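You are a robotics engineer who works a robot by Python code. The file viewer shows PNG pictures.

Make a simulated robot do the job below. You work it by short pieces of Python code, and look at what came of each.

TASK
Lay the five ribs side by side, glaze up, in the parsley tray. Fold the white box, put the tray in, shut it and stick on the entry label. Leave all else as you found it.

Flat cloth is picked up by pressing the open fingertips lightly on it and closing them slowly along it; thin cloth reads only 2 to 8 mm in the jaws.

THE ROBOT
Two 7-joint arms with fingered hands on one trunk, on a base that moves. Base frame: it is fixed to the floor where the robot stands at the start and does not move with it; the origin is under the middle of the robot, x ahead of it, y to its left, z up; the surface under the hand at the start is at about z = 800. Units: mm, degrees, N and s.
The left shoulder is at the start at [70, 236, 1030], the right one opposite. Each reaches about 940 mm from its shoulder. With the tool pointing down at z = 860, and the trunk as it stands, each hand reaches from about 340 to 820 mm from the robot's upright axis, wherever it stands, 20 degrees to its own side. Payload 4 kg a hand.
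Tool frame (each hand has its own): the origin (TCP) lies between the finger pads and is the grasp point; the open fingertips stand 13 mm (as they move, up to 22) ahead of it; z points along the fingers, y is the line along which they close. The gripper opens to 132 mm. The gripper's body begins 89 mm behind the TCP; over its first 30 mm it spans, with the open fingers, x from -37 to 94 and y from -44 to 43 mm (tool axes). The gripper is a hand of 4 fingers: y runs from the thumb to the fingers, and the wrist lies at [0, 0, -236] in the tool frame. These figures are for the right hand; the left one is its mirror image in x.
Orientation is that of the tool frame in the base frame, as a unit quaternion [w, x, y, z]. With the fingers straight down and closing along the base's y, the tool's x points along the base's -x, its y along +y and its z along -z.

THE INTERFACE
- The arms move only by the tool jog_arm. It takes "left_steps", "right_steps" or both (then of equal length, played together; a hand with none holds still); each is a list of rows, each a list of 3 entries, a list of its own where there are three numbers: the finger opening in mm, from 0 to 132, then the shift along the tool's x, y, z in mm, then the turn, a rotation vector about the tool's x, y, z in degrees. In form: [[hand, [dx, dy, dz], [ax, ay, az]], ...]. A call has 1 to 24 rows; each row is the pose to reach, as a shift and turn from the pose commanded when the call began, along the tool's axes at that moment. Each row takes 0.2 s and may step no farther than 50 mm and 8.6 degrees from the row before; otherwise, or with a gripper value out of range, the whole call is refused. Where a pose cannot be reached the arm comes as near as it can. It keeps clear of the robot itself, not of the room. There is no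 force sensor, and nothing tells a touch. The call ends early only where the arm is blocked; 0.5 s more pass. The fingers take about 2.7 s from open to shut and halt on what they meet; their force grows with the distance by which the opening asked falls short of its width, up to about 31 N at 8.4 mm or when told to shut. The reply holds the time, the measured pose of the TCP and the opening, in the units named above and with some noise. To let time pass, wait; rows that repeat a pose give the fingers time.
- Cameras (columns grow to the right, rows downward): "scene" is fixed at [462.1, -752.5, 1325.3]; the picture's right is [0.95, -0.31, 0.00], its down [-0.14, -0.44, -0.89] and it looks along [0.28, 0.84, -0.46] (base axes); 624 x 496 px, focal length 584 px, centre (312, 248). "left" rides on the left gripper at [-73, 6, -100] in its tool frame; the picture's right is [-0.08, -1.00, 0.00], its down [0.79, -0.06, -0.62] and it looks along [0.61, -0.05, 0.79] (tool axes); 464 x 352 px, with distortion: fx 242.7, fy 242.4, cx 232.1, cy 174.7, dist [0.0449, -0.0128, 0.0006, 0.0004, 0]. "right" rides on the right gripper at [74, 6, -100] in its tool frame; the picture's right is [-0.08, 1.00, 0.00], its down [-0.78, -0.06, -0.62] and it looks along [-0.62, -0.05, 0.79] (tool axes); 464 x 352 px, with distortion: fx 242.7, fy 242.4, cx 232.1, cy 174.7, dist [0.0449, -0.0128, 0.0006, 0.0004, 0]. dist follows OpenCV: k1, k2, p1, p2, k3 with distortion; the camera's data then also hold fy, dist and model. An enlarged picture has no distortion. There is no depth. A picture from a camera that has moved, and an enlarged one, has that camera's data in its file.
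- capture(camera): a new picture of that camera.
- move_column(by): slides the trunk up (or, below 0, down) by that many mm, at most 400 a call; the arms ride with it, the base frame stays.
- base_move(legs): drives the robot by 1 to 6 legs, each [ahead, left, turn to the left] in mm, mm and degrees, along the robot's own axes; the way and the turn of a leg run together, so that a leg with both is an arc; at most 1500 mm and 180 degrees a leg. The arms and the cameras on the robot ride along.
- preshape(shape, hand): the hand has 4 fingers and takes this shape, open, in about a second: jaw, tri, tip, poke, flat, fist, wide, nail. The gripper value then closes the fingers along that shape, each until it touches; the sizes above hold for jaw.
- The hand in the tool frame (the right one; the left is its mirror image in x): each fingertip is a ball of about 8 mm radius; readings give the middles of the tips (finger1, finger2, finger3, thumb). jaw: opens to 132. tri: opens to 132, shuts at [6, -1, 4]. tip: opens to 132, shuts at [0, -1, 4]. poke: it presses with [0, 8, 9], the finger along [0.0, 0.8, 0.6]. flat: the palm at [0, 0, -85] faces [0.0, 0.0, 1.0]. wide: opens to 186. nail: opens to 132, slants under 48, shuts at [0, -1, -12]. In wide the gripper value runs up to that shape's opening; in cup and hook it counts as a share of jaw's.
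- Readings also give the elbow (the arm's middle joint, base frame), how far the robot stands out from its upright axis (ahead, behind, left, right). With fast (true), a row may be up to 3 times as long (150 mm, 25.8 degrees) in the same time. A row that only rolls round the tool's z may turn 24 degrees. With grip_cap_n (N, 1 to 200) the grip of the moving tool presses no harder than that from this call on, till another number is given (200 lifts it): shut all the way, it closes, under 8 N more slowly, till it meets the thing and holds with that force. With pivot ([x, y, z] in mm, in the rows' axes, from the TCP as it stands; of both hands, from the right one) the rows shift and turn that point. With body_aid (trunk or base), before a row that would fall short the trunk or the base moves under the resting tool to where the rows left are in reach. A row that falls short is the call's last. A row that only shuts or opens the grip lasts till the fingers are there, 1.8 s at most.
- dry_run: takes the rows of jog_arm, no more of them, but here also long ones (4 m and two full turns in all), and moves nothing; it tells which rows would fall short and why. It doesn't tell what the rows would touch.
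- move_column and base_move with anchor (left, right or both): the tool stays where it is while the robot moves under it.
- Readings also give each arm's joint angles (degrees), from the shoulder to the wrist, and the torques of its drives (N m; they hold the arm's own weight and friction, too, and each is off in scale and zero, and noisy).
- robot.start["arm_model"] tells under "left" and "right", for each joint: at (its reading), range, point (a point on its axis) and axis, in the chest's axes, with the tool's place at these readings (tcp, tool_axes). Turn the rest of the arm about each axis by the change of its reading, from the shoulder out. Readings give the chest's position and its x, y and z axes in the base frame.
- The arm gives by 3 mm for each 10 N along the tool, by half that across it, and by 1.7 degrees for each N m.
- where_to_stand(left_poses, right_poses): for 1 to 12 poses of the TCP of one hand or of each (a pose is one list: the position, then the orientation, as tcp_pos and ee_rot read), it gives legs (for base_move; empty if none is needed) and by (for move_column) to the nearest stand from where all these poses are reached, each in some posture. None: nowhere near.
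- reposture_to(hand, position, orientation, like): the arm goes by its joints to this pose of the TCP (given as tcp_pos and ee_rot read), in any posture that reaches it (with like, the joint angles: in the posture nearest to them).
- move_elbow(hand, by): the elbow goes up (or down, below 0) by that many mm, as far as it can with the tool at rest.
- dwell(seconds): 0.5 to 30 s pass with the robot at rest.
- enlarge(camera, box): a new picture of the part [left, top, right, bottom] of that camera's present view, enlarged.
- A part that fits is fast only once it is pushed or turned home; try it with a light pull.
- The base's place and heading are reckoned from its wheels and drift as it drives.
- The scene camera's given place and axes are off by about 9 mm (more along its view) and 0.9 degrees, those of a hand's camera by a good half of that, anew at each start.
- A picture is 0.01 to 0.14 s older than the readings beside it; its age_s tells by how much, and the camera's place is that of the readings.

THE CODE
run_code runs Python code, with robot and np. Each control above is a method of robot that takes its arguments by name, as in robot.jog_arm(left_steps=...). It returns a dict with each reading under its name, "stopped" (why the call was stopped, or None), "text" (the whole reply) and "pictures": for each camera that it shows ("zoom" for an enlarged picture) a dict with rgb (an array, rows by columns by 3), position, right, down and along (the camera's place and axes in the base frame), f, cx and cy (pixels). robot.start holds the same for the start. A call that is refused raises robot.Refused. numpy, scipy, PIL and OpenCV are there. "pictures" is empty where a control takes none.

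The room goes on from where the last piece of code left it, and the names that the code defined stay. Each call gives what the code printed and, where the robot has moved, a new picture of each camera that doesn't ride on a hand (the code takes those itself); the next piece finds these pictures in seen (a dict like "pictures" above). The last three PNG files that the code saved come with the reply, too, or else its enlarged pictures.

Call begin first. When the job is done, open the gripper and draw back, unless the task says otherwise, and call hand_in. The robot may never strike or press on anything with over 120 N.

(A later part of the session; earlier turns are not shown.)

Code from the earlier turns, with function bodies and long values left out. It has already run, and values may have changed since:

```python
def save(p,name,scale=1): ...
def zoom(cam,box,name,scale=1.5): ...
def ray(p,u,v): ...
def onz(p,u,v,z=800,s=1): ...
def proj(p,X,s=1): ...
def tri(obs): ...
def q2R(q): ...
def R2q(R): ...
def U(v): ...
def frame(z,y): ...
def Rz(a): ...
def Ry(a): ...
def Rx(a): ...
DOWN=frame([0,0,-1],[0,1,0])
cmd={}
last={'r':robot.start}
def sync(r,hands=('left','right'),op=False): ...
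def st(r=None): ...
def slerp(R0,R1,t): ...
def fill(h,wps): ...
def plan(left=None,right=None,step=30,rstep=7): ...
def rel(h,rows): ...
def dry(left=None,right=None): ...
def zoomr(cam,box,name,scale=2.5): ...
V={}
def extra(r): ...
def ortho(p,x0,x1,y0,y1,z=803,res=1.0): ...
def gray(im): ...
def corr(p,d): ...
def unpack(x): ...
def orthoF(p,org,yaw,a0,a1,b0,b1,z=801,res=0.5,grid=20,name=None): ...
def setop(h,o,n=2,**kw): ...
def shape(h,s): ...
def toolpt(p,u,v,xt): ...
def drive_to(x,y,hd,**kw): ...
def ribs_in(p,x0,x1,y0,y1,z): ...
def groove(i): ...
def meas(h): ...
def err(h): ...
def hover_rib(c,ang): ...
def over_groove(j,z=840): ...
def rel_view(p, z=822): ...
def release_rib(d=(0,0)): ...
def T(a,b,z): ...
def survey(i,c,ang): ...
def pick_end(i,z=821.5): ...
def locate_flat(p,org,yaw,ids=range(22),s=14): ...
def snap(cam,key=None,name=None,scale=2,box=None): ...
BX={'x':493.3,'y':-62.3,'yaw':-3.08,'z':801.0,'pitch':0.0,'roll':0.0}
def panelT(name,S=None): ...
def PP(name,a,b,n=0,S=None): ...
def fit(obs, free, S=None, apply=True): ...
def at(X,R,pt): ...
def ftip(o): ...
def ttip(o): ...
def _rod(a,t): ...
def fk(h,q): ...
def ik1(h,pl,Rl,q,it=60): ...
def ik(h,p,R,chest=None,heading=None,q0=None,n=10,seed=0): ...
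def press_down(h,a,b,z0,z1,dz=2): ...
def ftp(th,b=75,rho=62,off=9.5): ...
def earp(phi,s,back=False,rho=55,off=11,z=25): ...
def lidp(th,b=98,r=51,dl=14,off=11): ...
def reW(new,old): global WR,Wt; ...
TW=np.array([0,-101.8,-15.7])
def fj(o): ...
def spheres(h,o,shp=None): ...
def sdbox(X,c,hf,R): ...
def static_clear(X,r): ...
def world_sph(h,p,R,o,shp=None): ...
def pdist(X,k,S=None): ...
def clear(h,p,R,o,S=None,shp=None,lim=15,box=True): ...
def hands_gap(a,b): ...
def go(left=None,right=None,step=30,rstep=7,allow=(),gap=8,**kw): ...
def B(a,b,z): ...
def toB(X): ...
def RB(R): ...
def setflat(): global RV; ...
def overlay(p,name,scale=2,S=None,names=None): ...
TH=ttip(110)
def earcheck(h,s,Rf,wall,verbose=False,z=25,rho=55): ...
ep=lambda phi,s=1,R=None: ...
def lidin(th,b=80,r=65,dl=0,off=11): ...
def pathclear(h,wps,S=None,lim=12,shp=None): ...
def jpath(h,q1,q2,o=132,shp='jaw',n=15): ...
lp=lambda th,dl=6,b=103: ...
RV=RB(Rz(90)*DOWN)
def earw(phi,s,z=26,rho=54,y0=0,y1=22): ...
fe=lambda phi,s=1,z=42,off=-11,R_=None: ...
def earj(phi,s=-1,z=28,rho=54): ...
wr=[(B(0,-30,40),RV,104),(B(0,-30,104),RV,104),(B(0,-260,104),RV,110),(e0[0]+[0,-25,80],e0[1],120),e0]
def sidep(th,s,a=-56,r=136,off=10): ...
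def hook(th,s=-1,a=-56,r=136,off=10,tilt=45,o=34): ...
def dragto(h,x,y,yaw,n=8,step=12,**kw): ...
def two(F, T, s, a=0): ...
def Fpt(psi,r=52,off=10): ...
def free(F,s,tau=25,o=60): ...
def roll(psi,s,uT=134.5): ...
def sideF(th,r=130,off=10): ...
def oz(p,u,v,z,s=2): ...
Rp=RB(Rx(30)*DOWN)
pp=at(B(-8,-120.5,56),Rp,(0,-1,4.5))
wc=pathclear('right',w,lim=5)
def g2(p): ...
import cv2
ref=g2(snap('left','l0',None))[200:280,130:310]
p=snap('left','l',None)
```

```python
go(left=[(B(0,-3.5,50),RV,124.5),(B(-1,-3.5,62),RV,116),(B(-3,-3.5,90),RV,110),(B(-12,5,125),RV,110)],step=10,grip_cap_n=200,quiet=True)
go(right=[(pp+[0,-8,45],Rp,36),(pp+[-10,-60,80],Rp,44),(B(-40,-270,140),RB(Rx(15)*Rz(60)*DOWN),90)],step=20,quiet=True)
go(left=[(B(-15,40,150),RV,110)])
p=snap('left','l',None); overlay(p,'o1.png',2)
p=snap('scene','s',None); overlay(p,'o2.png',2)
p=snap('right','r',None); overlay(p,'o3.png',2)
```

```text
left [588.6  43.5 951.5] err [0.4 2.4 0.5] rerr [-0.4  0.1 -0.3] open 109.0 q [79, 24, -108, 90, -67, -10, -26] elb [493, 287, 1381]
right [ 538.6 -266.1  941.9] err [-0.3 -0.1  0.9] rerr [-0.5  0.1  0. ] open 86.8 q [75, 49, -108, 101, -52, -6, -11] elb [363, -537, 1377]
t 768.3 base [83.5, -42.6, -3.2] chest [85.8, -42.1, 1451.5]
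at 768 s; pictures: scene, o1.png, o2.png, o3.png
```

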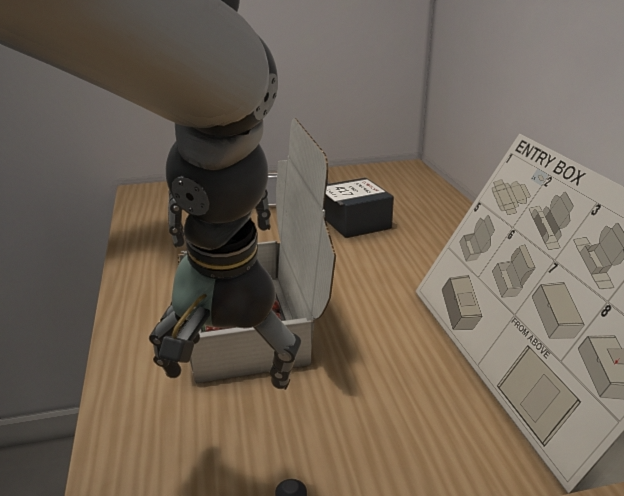

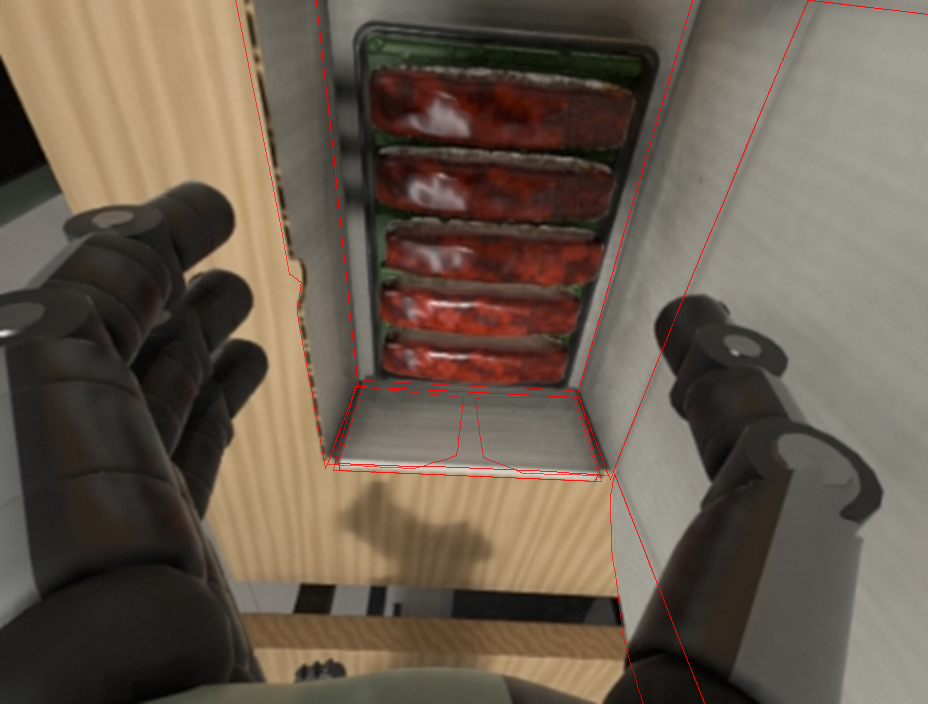

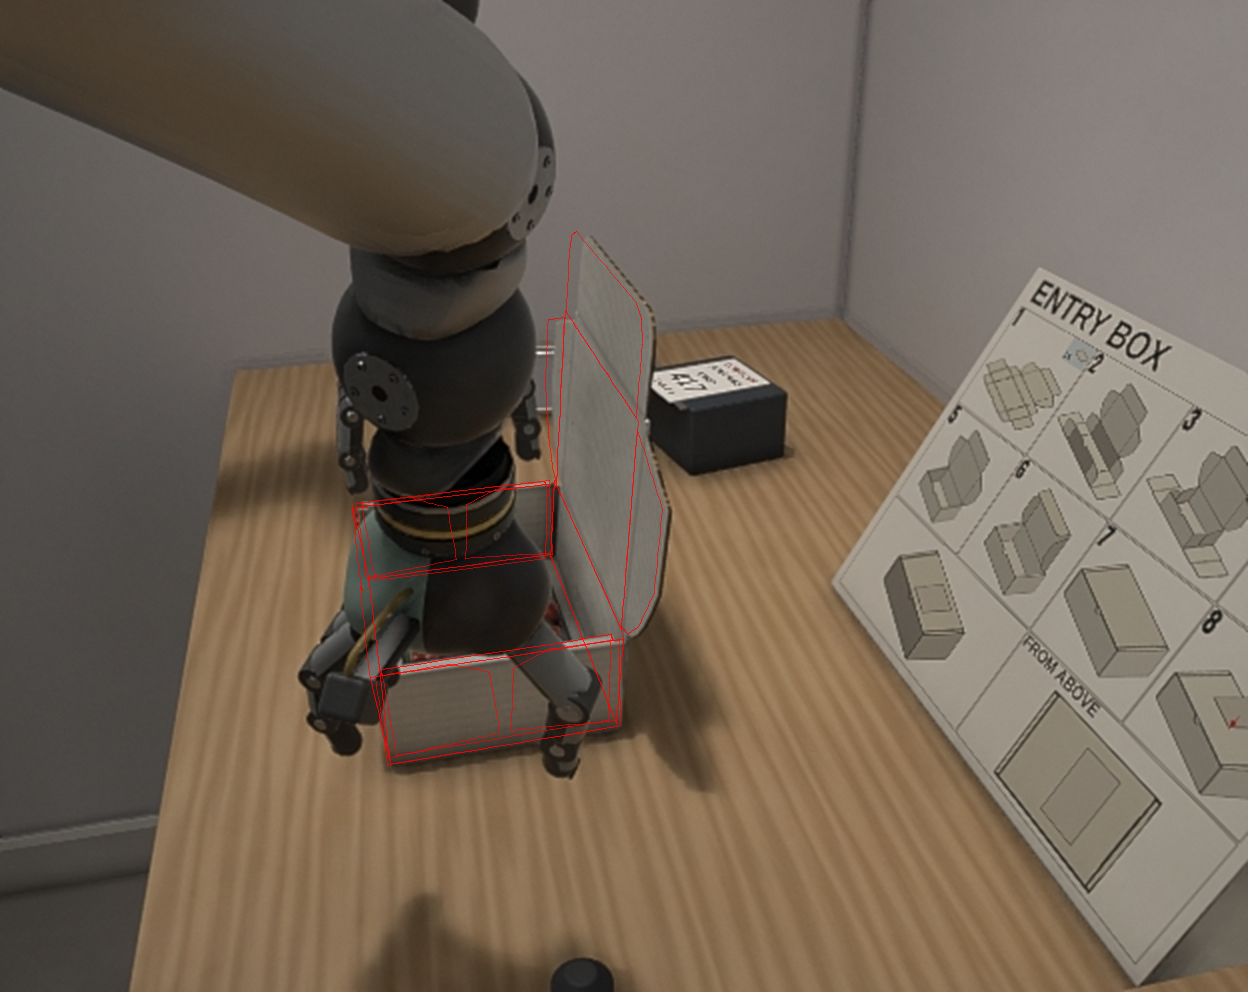

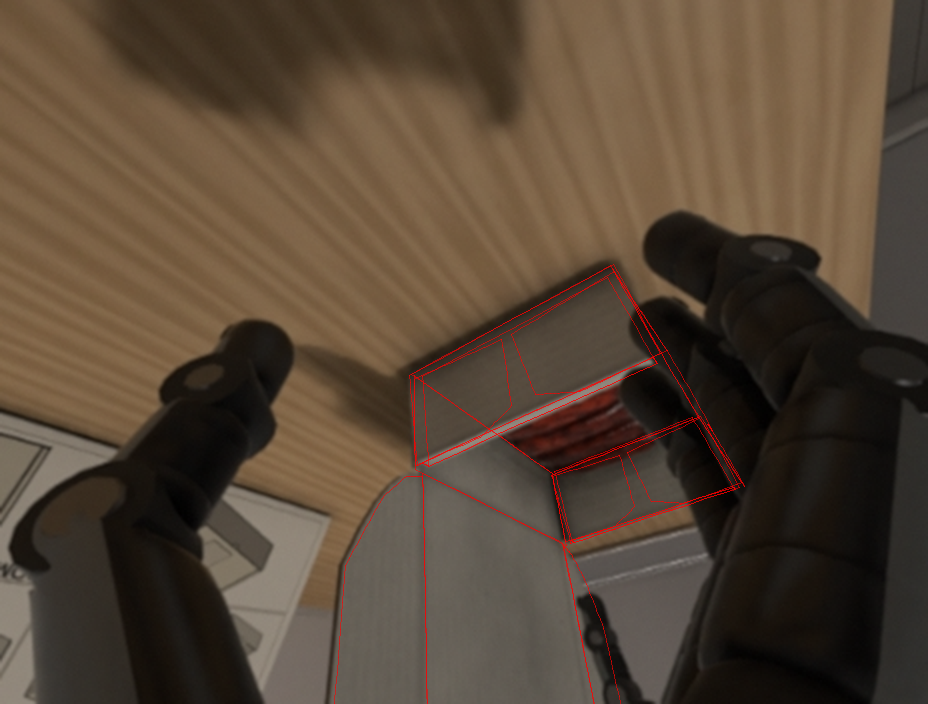

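```python
d=Rz(BX['yaw']).apply([2,0,0]); BX['x']+=d[0]; BX['y']+=d[1]; BX.update(back=85.0,lid=-1,front=86); setflat()
def HG(): t=np.radians(BX['back']); return np.array([79+74*np.cos(t),0.5+74*np.sin(t)])
def lidS(lam,**k): return dict(BX,lid=180-BX['back']-lam,**k)
def onlid(lam,r,n,b):   # n>0: outer side
    t=np.radians(lam); h=HG(); return B(h[0]-r*np.cos(t)+n*np.sin(t),b,h[1]+r*np.sin(t)+n*np.cos(t))
def ontuck(lam,phi,r,n,b):
    t=np.radians(lam); u=np.radians(lam-phi); h=HG()
    return B(h[0]-154*np.cos(t)-r*np.cos(u)+n*np.sin(u),b,h[1]+154*np.sin(t)+r*np.sin(u)+n*np.cos(u))
print(onlid(95,154,0,0),PP('lid',307,0,0,lidS(95)),ontuck(75,90,69,0,0),PP('tuck',376,0,0,lidS(75,tuck=90)))
qL=last['r']['left_joint angles']; qR=last['r']['right_joint angles']
Rs_=RB(Rx(15)*Rz(160)*DOWN); sup=(at(onlid(75,126,-10,-96),Rs_,TW),Rs_,186)
print('sup',clear('right',*sup,S=lidS(75,tuck=95),shp='wide',lim=15),clear('right',*sup,S=lidS(75),shp='wide',lim=15),ik('right',sup[0],Rs_,q0=[75,49,-108,101,-52,-6,-110],n=1))
for pitch in (20,35):
  Rq=RB(Ry(-pitch)*Rx(-15)*Rz(90)*DOWN)
  for lam,phi in ((100,0),(75,0),(75,30),(75,60),(75,95)):
    q=(at(ontuck(lam,phi,55,10,-78),Rq,TH),Rq,110)
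    print(pitch,lam,phi,np.round(q[0]),clear('left',*q,S=lidS(min(lam,96),tuck=phi),shp='jaw',lim=15),hands_gap(q,sup),[x for x in ik('left',q[0],Rq,q0=qL,n=1)])
```

```text
[ 700.561   -7.914 1028.632] [ 700.561   -7.914 1028.632] [ 581.001    1.495 1006.112] [ 581.001    1.495 1006.112]
sup {'lid': (1, 't2'), 'tuck': (5, 't1'), 'flapR': (2, 't2')} {'lid': (1, 't2'), 'tuck': (10, 't1'), 'flapR': (2, 't2')} [([78, 33, -108, 90, -53, -1, -104], 31, [429, -463, 1380])]
20 100 0 [ 665.  -82. 1061.] {'tuck': (2, 't1')} (26, 'fT', 't1') [([87, 22, -106, 96, -52, -17, -24], 32, [504, 269, 1429])]
20 75 0 [ 575.  -75. 1061.] {'tuck': (-3, 't2')} (63, 'tT', 't1') [([89, 24, -109, 113, -54, -26, -11], 30, [501, 283, 1439])]
20 75 30 [ 548.  -73. 1052.] {'tuck': (-1, 'tT')} (58, 'tT', 't1') [([88, 24, -110, 117, -55, -30, -8], 27, [501, 282, 1430])]
20 75 60 [ 529.  -72. 1029.] {'tuck': (-1, 'tT')} (52, 'tT', 't1') [([83, 24, -109, 118, -55, -35, -9], 26, [498, 284, 1404])]
20 75 95 [525. -71. 996.] {'tuck': (-1, 'tT')} (41, 'tT', 't2') [([75, 25, -106, 115, -54, -39, -16], 29, [485, 293, 1359])]
35 100 0 [ 672.  -83. 1045.] {'tuck': (-5, 't1')} (1, 'fT', 't2') [([71, 27, -95, 102, -46, -43, -41], 38, [479, 302, 1348])]
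35 75 0 [ 582.  -76. 1046.] {'tuck': (-8, 't2')} (63, 'tT', 't1') [([72, 28, -100, 117, -52, -53, -26], 27, [477, 309, 1351])]
35 75 30 [ 555.  -74. 1036.] {'tuck': (-1, 'tT')} (58, 'tT', 't1') [([69, 29, -100, 120, -53, -57, -25], 24, [470, 311, 1334])]
35 75 60 [ 536.  -72. 1014.] {'tuck': (-1, 'tT')} (52, 'tT', 't1') [([58, 31, -94, 120, -48, -63, -37], 24, [439, 326, 1285])]
35 75 95 [532. -72. 981.] {'tuck': (-1, 'tT')} (41, 'tT', 't2') [([50, 33, -93, 117, -30, -64, -57], 27, [411, 340, 1255])]
at 768 s; pictures: none, as the robot has not moved
```

```python
Rq=RB(Ry(-18)*Rx(-15)*Rz(90)*DOWN)
tk=lambda lam,phi,r=55,n=10:(at(ontuck(lam,phi,r,n,-82),Rq,TH),Rq,110)
wl=[(at(B(30,30,250),Rq,TH),Rq,110),(at(B(60,-60,325),Rq,TH),Rq,110),(at(B(140,-82,325),Rq,TH),Rq,110),tk(96,0,n=26)]
wc=pathclear('left',wl,lim=8); assert not wc
go(left=wl,step=25)
shape('right','wide')
wr=[(sup[0]+[-20,-90,-20],RB(Rx(15)*Rz(120)*DOWN),186),(sup[0]+[-15,-50,0],Rs_,186),sup]
wc=pathclear('right',wr,lim=8); assert not wc
go(right=wr,step=25)
p=snap('left','l',None); overlay(p,'o1.png',2)
p=snap('right','r',None); overlay(p,'o3.png',2)
```

```text
path 25 {'tuck': (5, 't1', 24)}
Traceback (most recent call last):
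  File "code175", line 4, in <module>
    wc=pathclear('left',wl,lim=8); assert not wc
                                          ^^^^^^
AssertionError
at 768 s; pictures: none, as the robot has not moved
```

```python
wl[-1]=tk(96,0,n=30)
go(left=wl,step=25)
shape('right','wide')
wr=[(sup[0]+[-20,-90,-20],RB(Rx(15)*Rz(120)*DOWN),186),(sup[0]+[-15,-50,0],Rs_,186),sup]
wc=pathclear('right',wr,lim=8); assert not wc
go(right=wr,step=25)
p=snap('left','l',None); overlay(p,'o1.png',2)
p=snap('right','r',None); overlay(p,'o3.png',2)
```

```text
left [ 671.3  -86.  1066.1] err [1.3 0.7 2.4] rerr [-0.3 -0.  -0.1] open 109.1 q [86, 21, -101, 93, -56, -16, -26] elb [501, 268, 1420]
right [ 538.  -266.8  941.1] err [-0.9 -0.8  0.1] rerr [-0.5  0.1  0. ] open 86.9 q [76, 48, -109, 101, -51, -5, -10] elb [368, -535, 1380]
t 771.7 base [83.5, -42.6, -3.2] chest [87.8, -44.1, 1449.6]
path 19 {}
left [ 670.5  -87.1 1066.2] err [ 0.5 -0.4  2.5] rerr [-0.3 -0.  -0.1] open 109.1 q [86, 21, -101, 93, -56, -16, -26] elb [499, 267, 1422]
right [ 597.3 -185.2  956.1] err [ 1.4 -0.6  1.7] rerr [-0.2 -0.2  0. ] open 185.4 q [86, 30, -122, 92, -44, 2, -98] elb [438, -453, 1417]
t 776.9 base [83.5, -42.6, -3.2] chest [87.0, -42.7, 1454.8]
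at 777 s; pictures: scene, o1.png, o3.png
```

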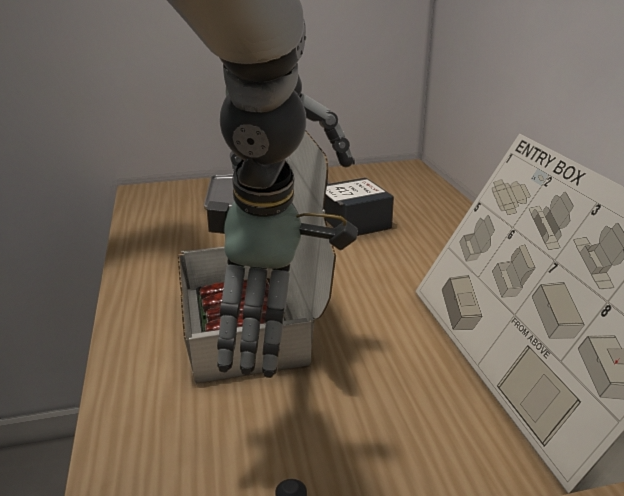

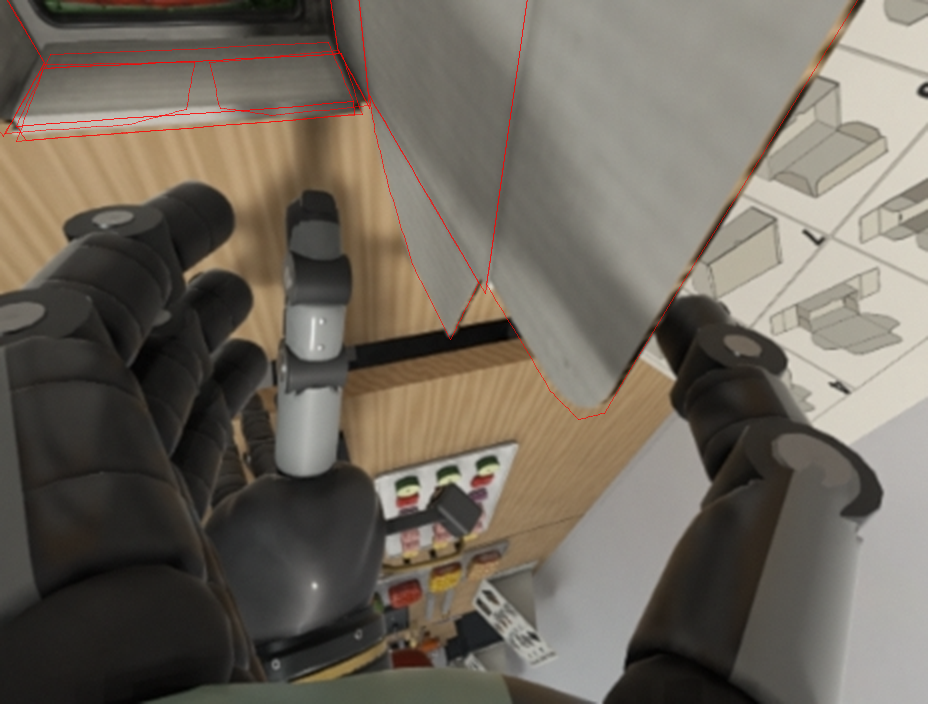

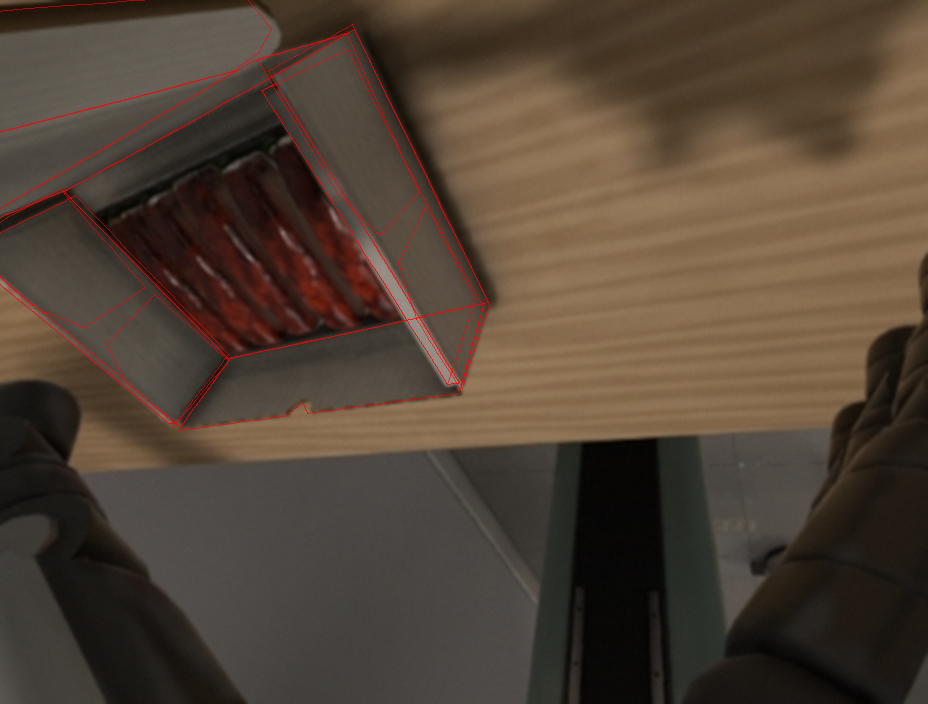

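```python
go(left=[tk(96,0,r=53),tk(88,0,r=53),tk(80,0,r=53),tk(75,3,r=53),tk(75,18,r=52),tk(75,32,r=52),tk(75,46,r=52)],step=10)
S=lidS(75,tuck=46)
p=snap('left','l',None); overlay(p,'o1.png',2,S=S)
p=snap('right','r',None); overlay(p,'o3.png',2,S=S)
```

```text
left [ 541.   -76.  1044.8] err [2.8 0.4 3.1] rerr [-0.4 -0.2  0.1] open 109.7 q [81, 25, -103, 116, -60, -32, -10] elb [491, 292, 1395]
right [ 593.7 -184.6  954.4] err [-2.2 -0.  -0. ] rerr [-0.3 -0.6  1.1] open 185.4 q [86, 30, -122, 92, -43, 2, -99] elb [439, -452, 1419]
t 780.9 base [83.4, -42.6, -3.2] chest [87.0, -42.4, 1454.1]
at 781 s; pictures: scene, o1.png, o3.png
```

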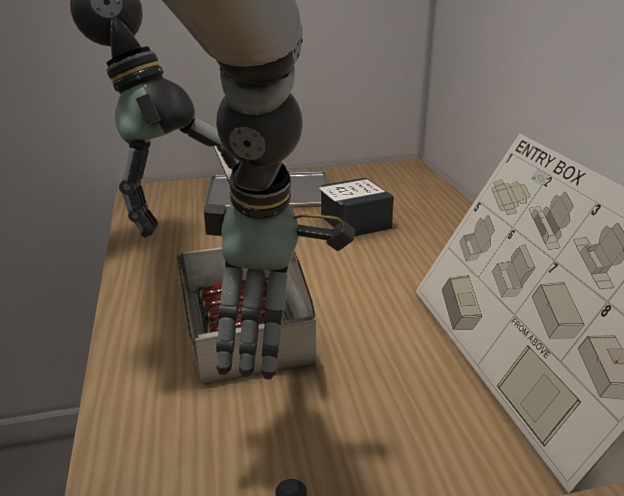

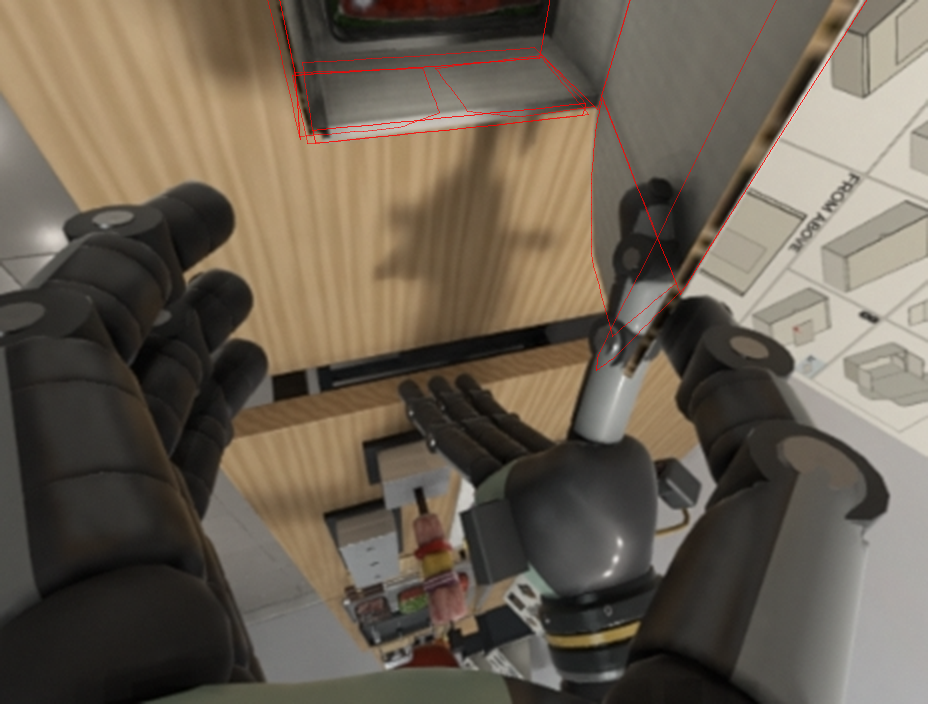

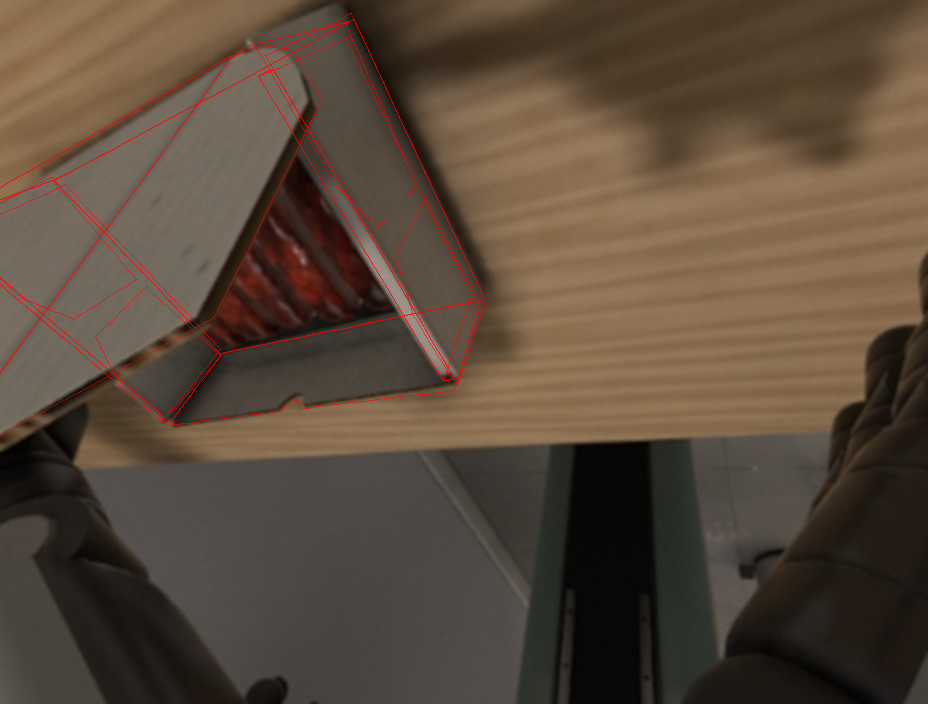

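```python
go(left=[tk(75,f,r=52) for f in (58,70,80,90,98)],step=9)
S=lidS(75,tuck=97)
p=snap('left','l',None); overlay(p,'o1.png',2,S=S)
r=robot.dwell(seconds=0.5)
go(left=[tk(75,f,r=52) for f in (85,70,55)]+[tk(80,45,r=52),tk(88,40,r=52,n=20)],step=18,quiet=True)
go(left=[(cmd['left'][0]+[-30,60,25],None,110)],quiet=True)
go(right=[(sup[0]+[-15,-50,-10],Rs_,186),(sup[0]+[-90,-90,-40],RB(Rx(15)*Rz(130)*DOWN),186)],quiet=True)
S=lidS(92,tuck=62)
p=snap('scene','s',None); overlay(p,'o2.png',2,S=S)
p=snap('right','r',None); overlay(p,'o3.png',2,S=S)
```

```text
left [ 527.6  -75.5 1001.9] err [ 0.5 -0.   5.3] rerr [-0.3 -1.  -0.1] open 108.5 q [78, 25, -107, 115, -54, -36, -14] elb [490, 290, 1371]
right [ 597.  -185.   953.4] err [ 1.1 -0.4 -1. ] rerr [-0.9  0.3  0.2] open 185.4 q [87, 30, -123, 92, -43, 3, -97] elb [442, -448, 1422]
t 783.3 base [83.5, -42.7, -3.2] chest [86.9, -44.3, 1450.6]
at 789 s; pictures: scene, o1.png, o2.png, o3.png
```

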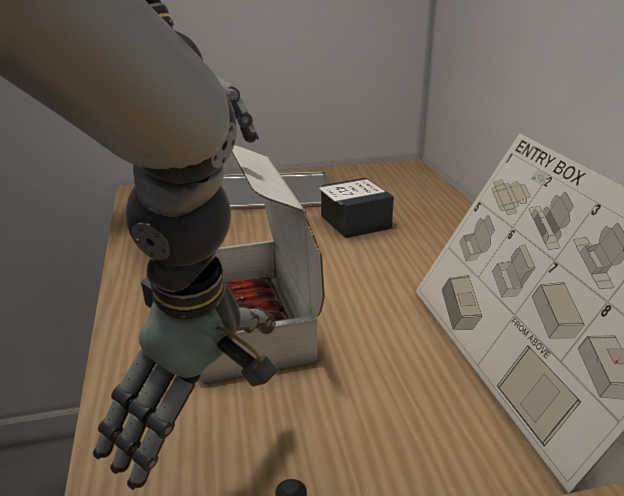

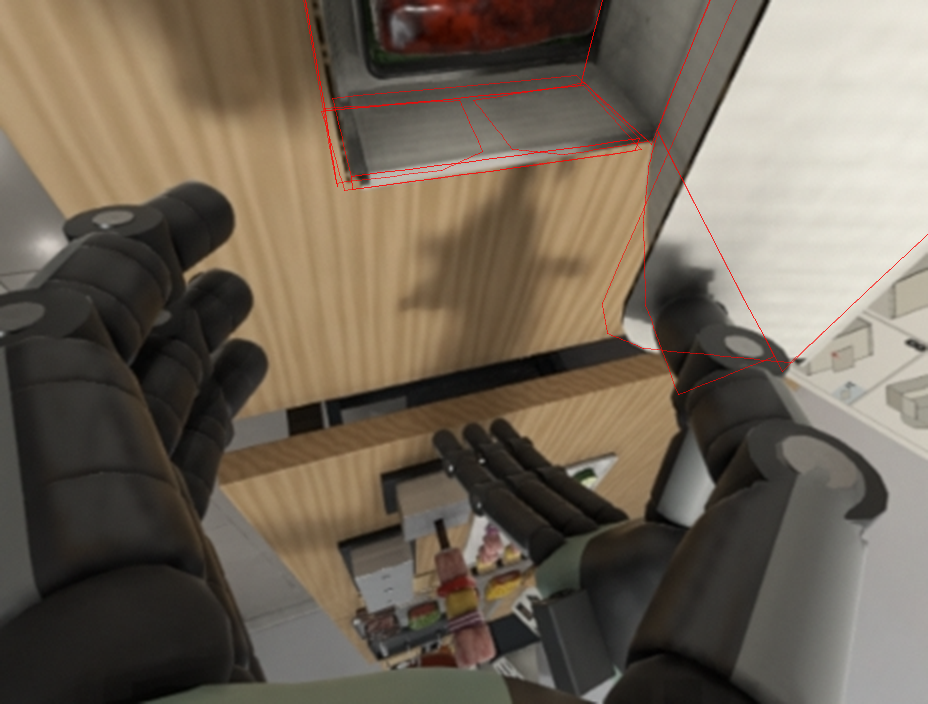

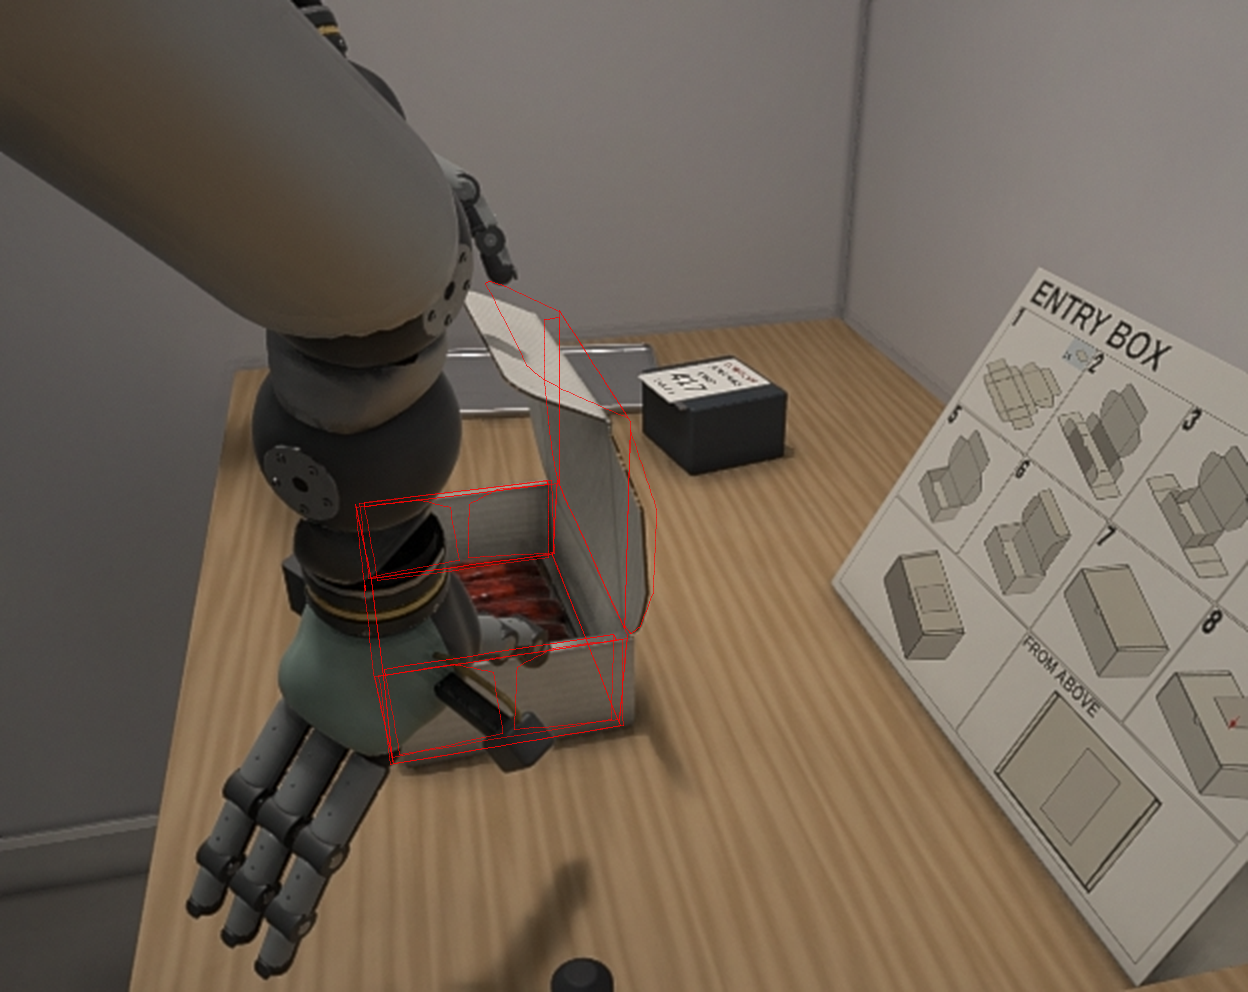

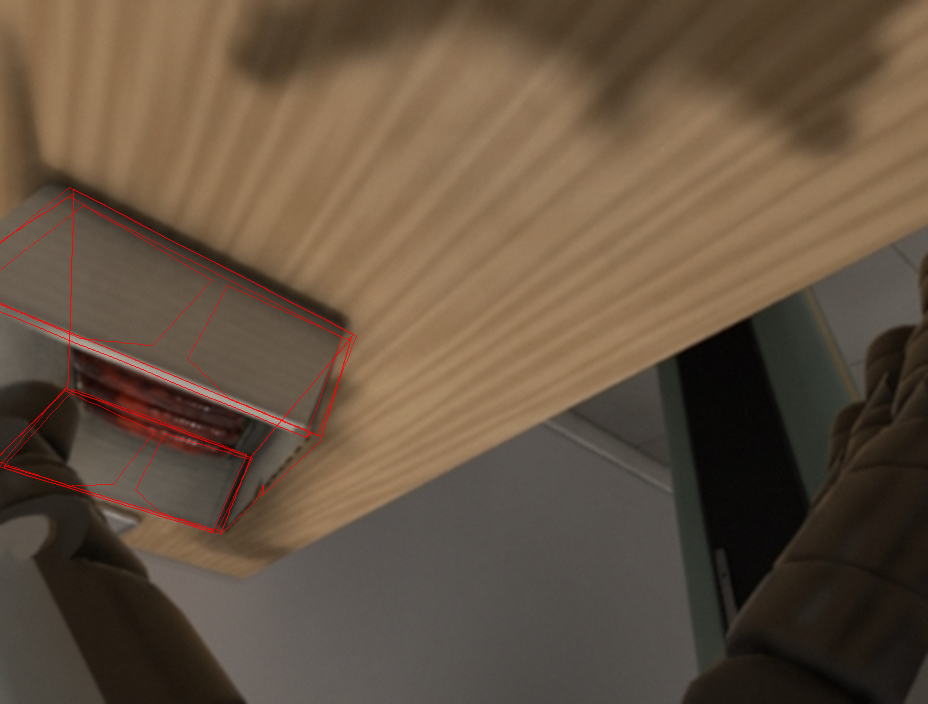

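```python
ps,pr=V['s'],V['r']
fit([(pr,2,'base',79,-124,56,183),(pr,2,'base',-79,-124,345,334),(pr,2,'front',-153,121,221,531),(ps,2,'base',79,-124,634,724),(ps,2,'base',-79,-124,401,765),(ps,2,'back',153,121,552,482)],['x','y','yaw'])
BX.update(lid=10,tuck=58)
fit([(ps,2,'lid',307,-113,611,421),(ps,2,'lid',307,113,533,312),(ps,2,'tuck',356,-108,521,389),(ps,2,'tuck',370,102,470,291)],['lid','tuck'])
setflat(); overlay(ps,'o1.png',2)
LAM=180-BX['back']-BX['lid']; print(LAM)
def flapp(lam,phi,s,r=58,w=47,off=10):
    t=np.radians(phi); return onlid(lam,r,-w*np.sin(t)+off*np.cos(t),s*(113+w*np.cos(t)+off*np.sin(t)))
def flapw(lam,phi,s,r=58,w=47,off=10,yaw=None,tilt=0):
    if yaw is None: yaw=np.interp(phi,[0,90],[-10,8])
    R_=RB(Rx(-tilt)*Rz(yaw)*DOWN) if s>0 else RB(Rx(tilt)*Rz(180-yaw)*DOWN)
    return (at(flapp(lam,phi,s,r,w,off),R_,TW),R_,186)
holdL=(B(-82.5,-65,48),RV,40)
for phi in (-25,0,30,60,92):
    q=flapw(LAM,phi,-1); print(phi,clear('right',*q,S=dict(BX,flapR=max(phi,0)),shp='wide',lim=15),hands_gap(holdL,q),[x[:2] for x in ik('right',q[0],q[1],q0=last['r']['right_joint angles'],n=1)])
print(clear('left',*holdL,shp='jaw',lim=20))
```

```text
{'x': 605.2, 'y': -0.8, 'yaw': -2.8} res [ 1.1  0.7  0.2 -3.3  0.2  1.6 -2.4 -0.8  1.6 -0.1  2.1 -1.3]
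{'lid': 11.1, 'tuck': 56.3} res [-2.1  1.6 -0.7  0.5  7.2  3.2 -4.6 -1.8]
83.9
-25 {} (150, 't1', 'tT') [([80, 9, -126, 44, -55, 18, -146], 21)]
0 {'flapR': (-1, 'tT')} (139, 't1', 'tT') [([80, 14, -123, 52, -55, 13, -145], 24)]
30 {'flapR': (-1, 'tT')} (120, 't0', 'tT') [([79, 20, -118, 64, -57, 4, -137], 27)]
60 {'flapR': (-1, 'tT')} (96, 't0', 'tT') [([79, 23, -116, 73, -58, -1, -127], 26)]
92 {'flapR': (-1, 'tT')} (72, 't0', 'tT') [([78, 22, -115, 77, -59, -5, -116], 25)]
{'front': (17, 'fT')}
at 789 s; pictures: o1.png
```

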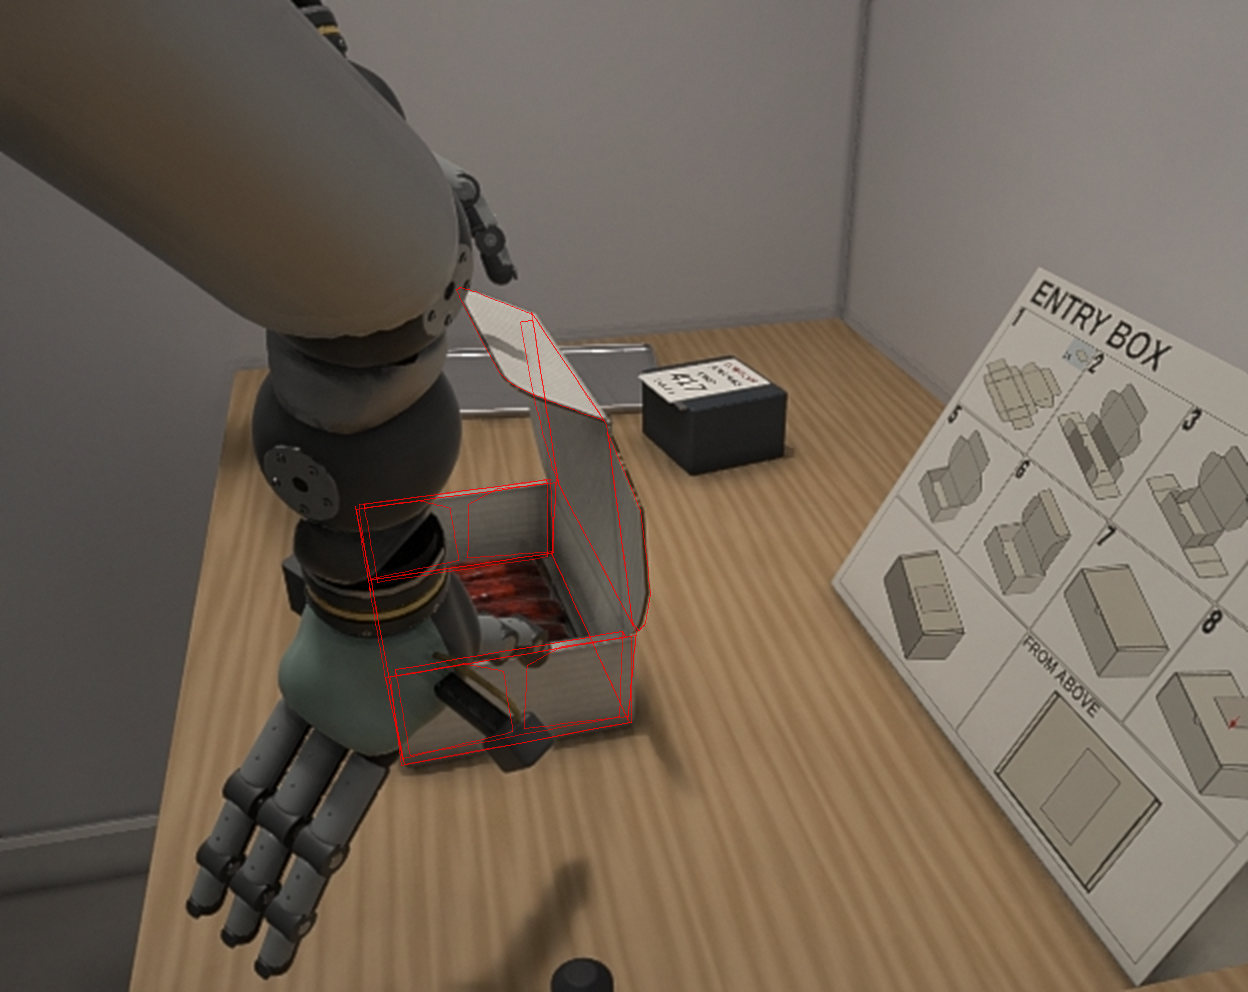

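```python
holdL=(B(-82.5,-65,55),RV,32)
wl=[(cmd['left'][0]+[-110,0,0],RB(Ry(-10)*Rz(90)*DOWN),80),(B(-100,-50,170),RV,50),(B(-83,-65,100),RV,32),holdL]
q0_=flapw(LAM,-25,-1)
wr=[(q0_[0]+[-80,-50,10],RB(Rz(165)*DOWN),186),(q0_[0]+[10,-45,0],q0_[1],186),q0_]
wc=pathclear('right',wr,lim=8); assert not wc
go(right=wr,step=25,quiet=True)
wc=pathclear('left',wl,lim=6); assert not wc
go(left=wl,step=25,quiet=True)
p=snap('left','l',None); overlay(p,'o1.png',2)
setop('left',0,2,grip_cap_n=200)
go(left=[(holdL[0]+[0,0,-3],RV,0)])
p=snap('right','r',None); overlay(p,'o3.png',2)
```

```text
path 21 {}
path 26 {}
left [519.1 -61.6 856.7] err [-0.5  0.1  3.7] rerr [-0.1 -0.2  0. ] open 0.0 q [75, 3, -125, 81, -52, -10, -10] elb [494, 161, 1347]
right [ 719.4 -259.5  921.9] err [ 0.9 -1.2  1.6] rerr [-0.   0.1  0. ] open 185.4 q [82, 10, -128, 47, -54, 19, -144] elb [475, -337, 1384]
t 799.2 base [83.5, -42.6, -3.2] chest [86.6, -42.9, 1451.0]
at 799 s; pictures: scene, o1.png, o3.png
```

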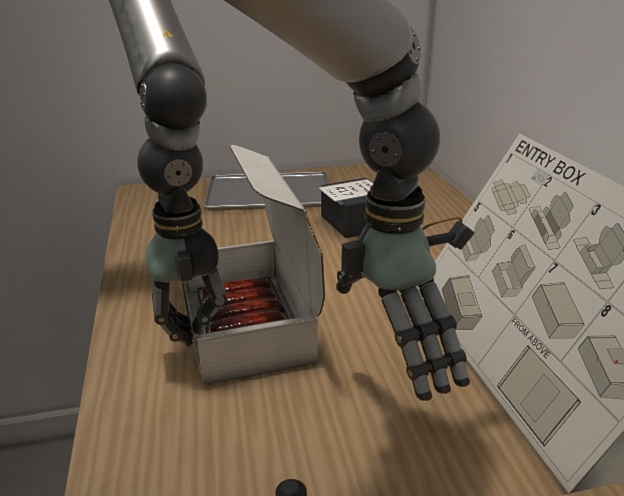

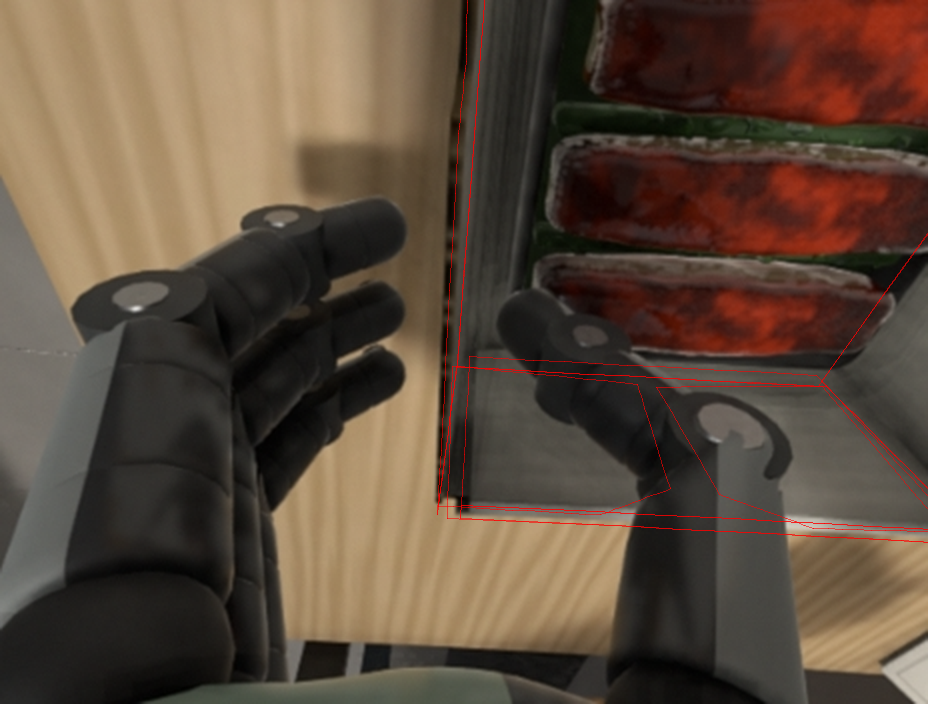

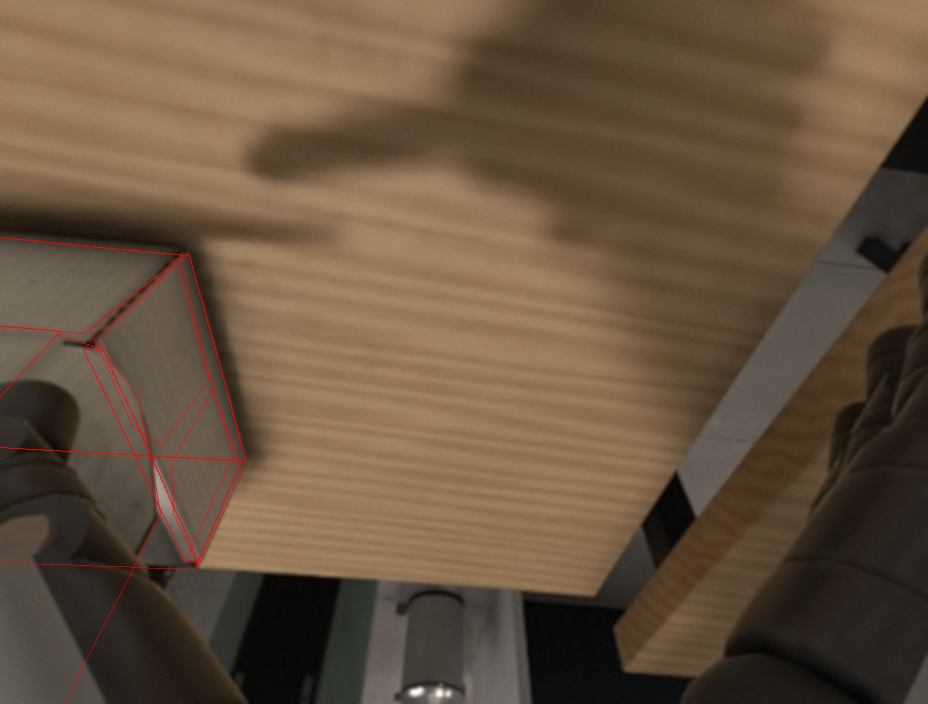

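```python
go(right=[flapw(LAM,f,-1) for f in (-10,5)]+[flapw(LAM-4,f,-1) for f in (15,30)]+[flapw(LAM-6,45,-1)],step=9)
S=lidS(LAM-6,flapR=45)
p=snap('scene','s',None); overlay(p,'o2.png',2,S=S)
p=snap('right','r',None); overlay(p,'o3.png',2,S=S)
```

```text
left [519.1 -61.7 856.7] err [-0.5 -0.   3.7] rerr [-0.1 -0.1  0. ] open 0.0 q [75, 3, -125, 81, -52, -10, -10] elb [494, 161, 1347]
right [ 643.  -259.5  912.9] err [ 0.8 -1.5  2.2] rerr [ 0.   0.3 -0.6] open 184.9 q [82, 22, -122, 72, -55, 3, -128] elb [459, -406, 1390]
t 801.9 base [83.5, -42.7, -3.2] chest [87.9, -43.4, 1450.4]
at 802 s; pictures: scene, o2.png, o3.png
```

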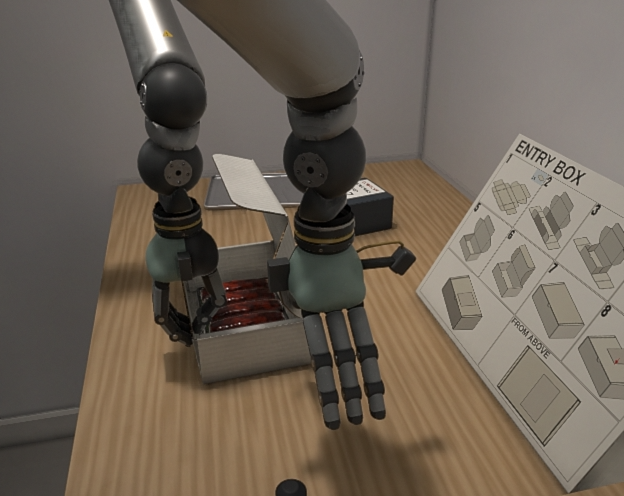

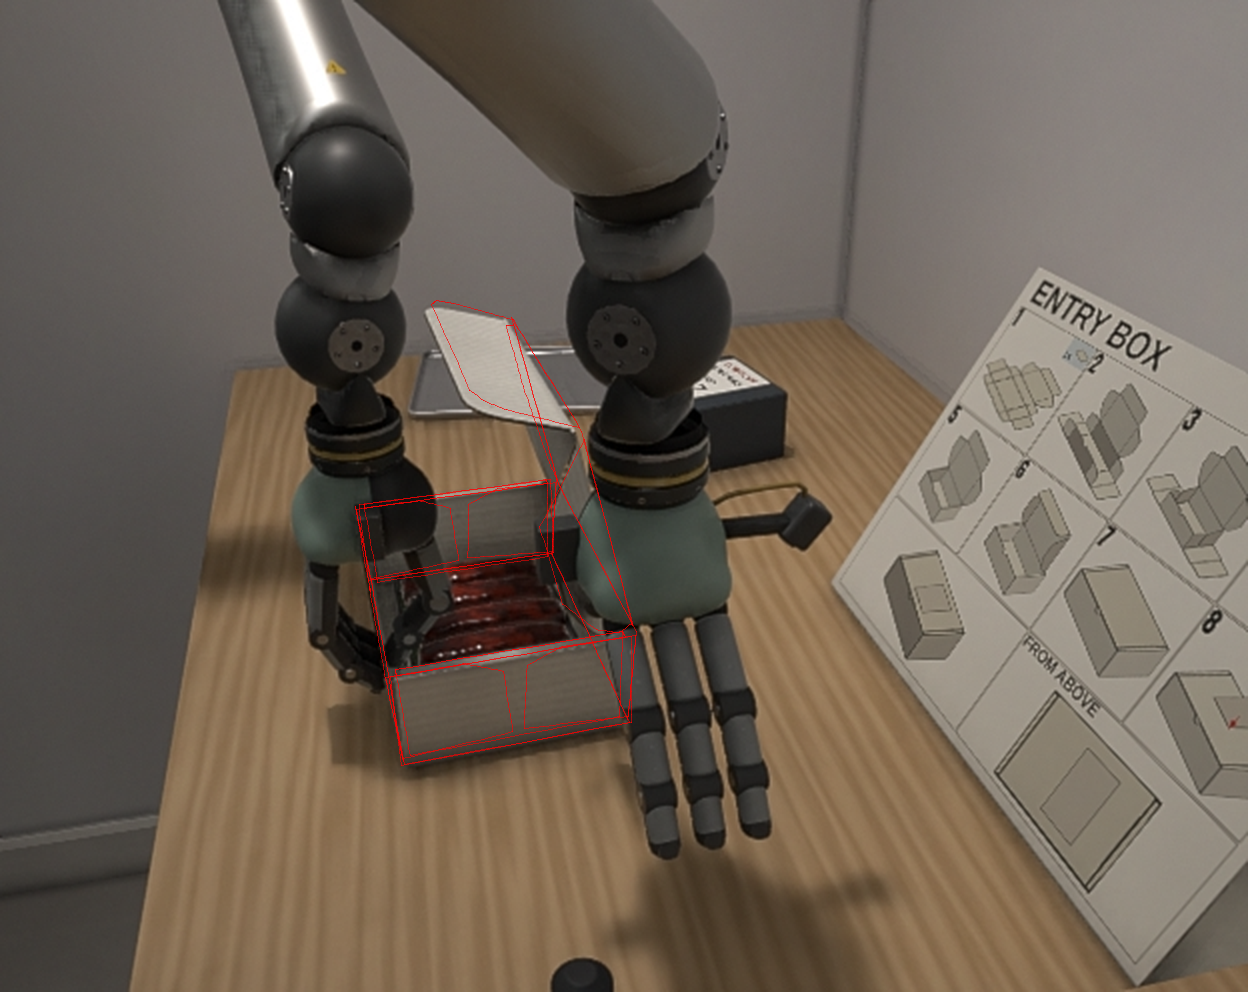

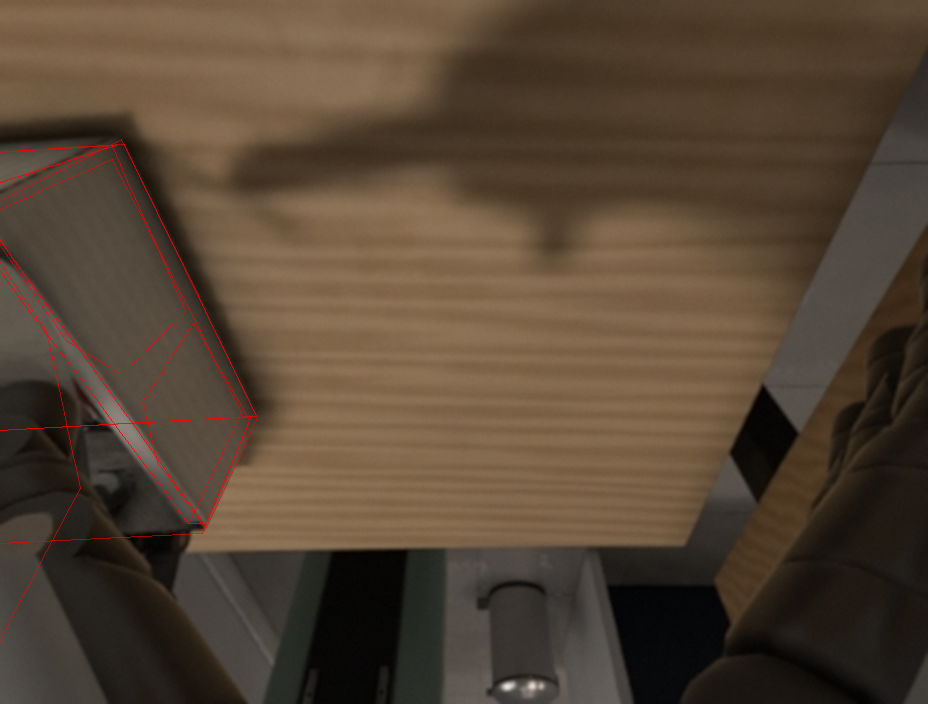

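```python
go(right=[flapw(LAM-6,58,-1,r=62),flapw(LAM-5,70,-1,r=66),flapw(LAM-4,82,-1,r=68),flapw(LAM-3,92,-1,r=68)],step=8)
S=lidS(LAM-4,flapR=92)
p=snap('scene','s',None); overlay(p,'o1.png',2,S=S)
go(right=[flapw(LAM-2,f,-1,r=68) for f in (78,62,46)]+[(flapw(LAM,46,-1,r=68)[0]+[-20,-60,10],None,186)],step=16,quiet=True)
S=lidS(LAM-3,flapR=56)
p=snap('scene','s',None); overlay(p,'o2.png',2,S=S)
p=snap('right','r',None); overlay(p,'o3.png',2,S=S)
```

```text
left [519.  -61.7 856.7] err [-0.6 -0.   3.7] rerr [-0.1 -0.1  0. ] open 0.0 q [75, 3, -125, 81, -52, -10, -10] elb [494, 161, 1347]
right [ 608.5 -225.1  920. ] err [ 0.4 -1.7  0.8] rerr [-0.1  0.  -0.1] open 185.4 q [82, 23, -118, 81, -58, -3, -113] elb [454, -408, 1390]
t 804.0 base [83.4, -42.7, -3.2] chest [87.7, -43.2, 1450.4]
at 807 s; pictures: scene, o1.png, o2.png, o3.png
```

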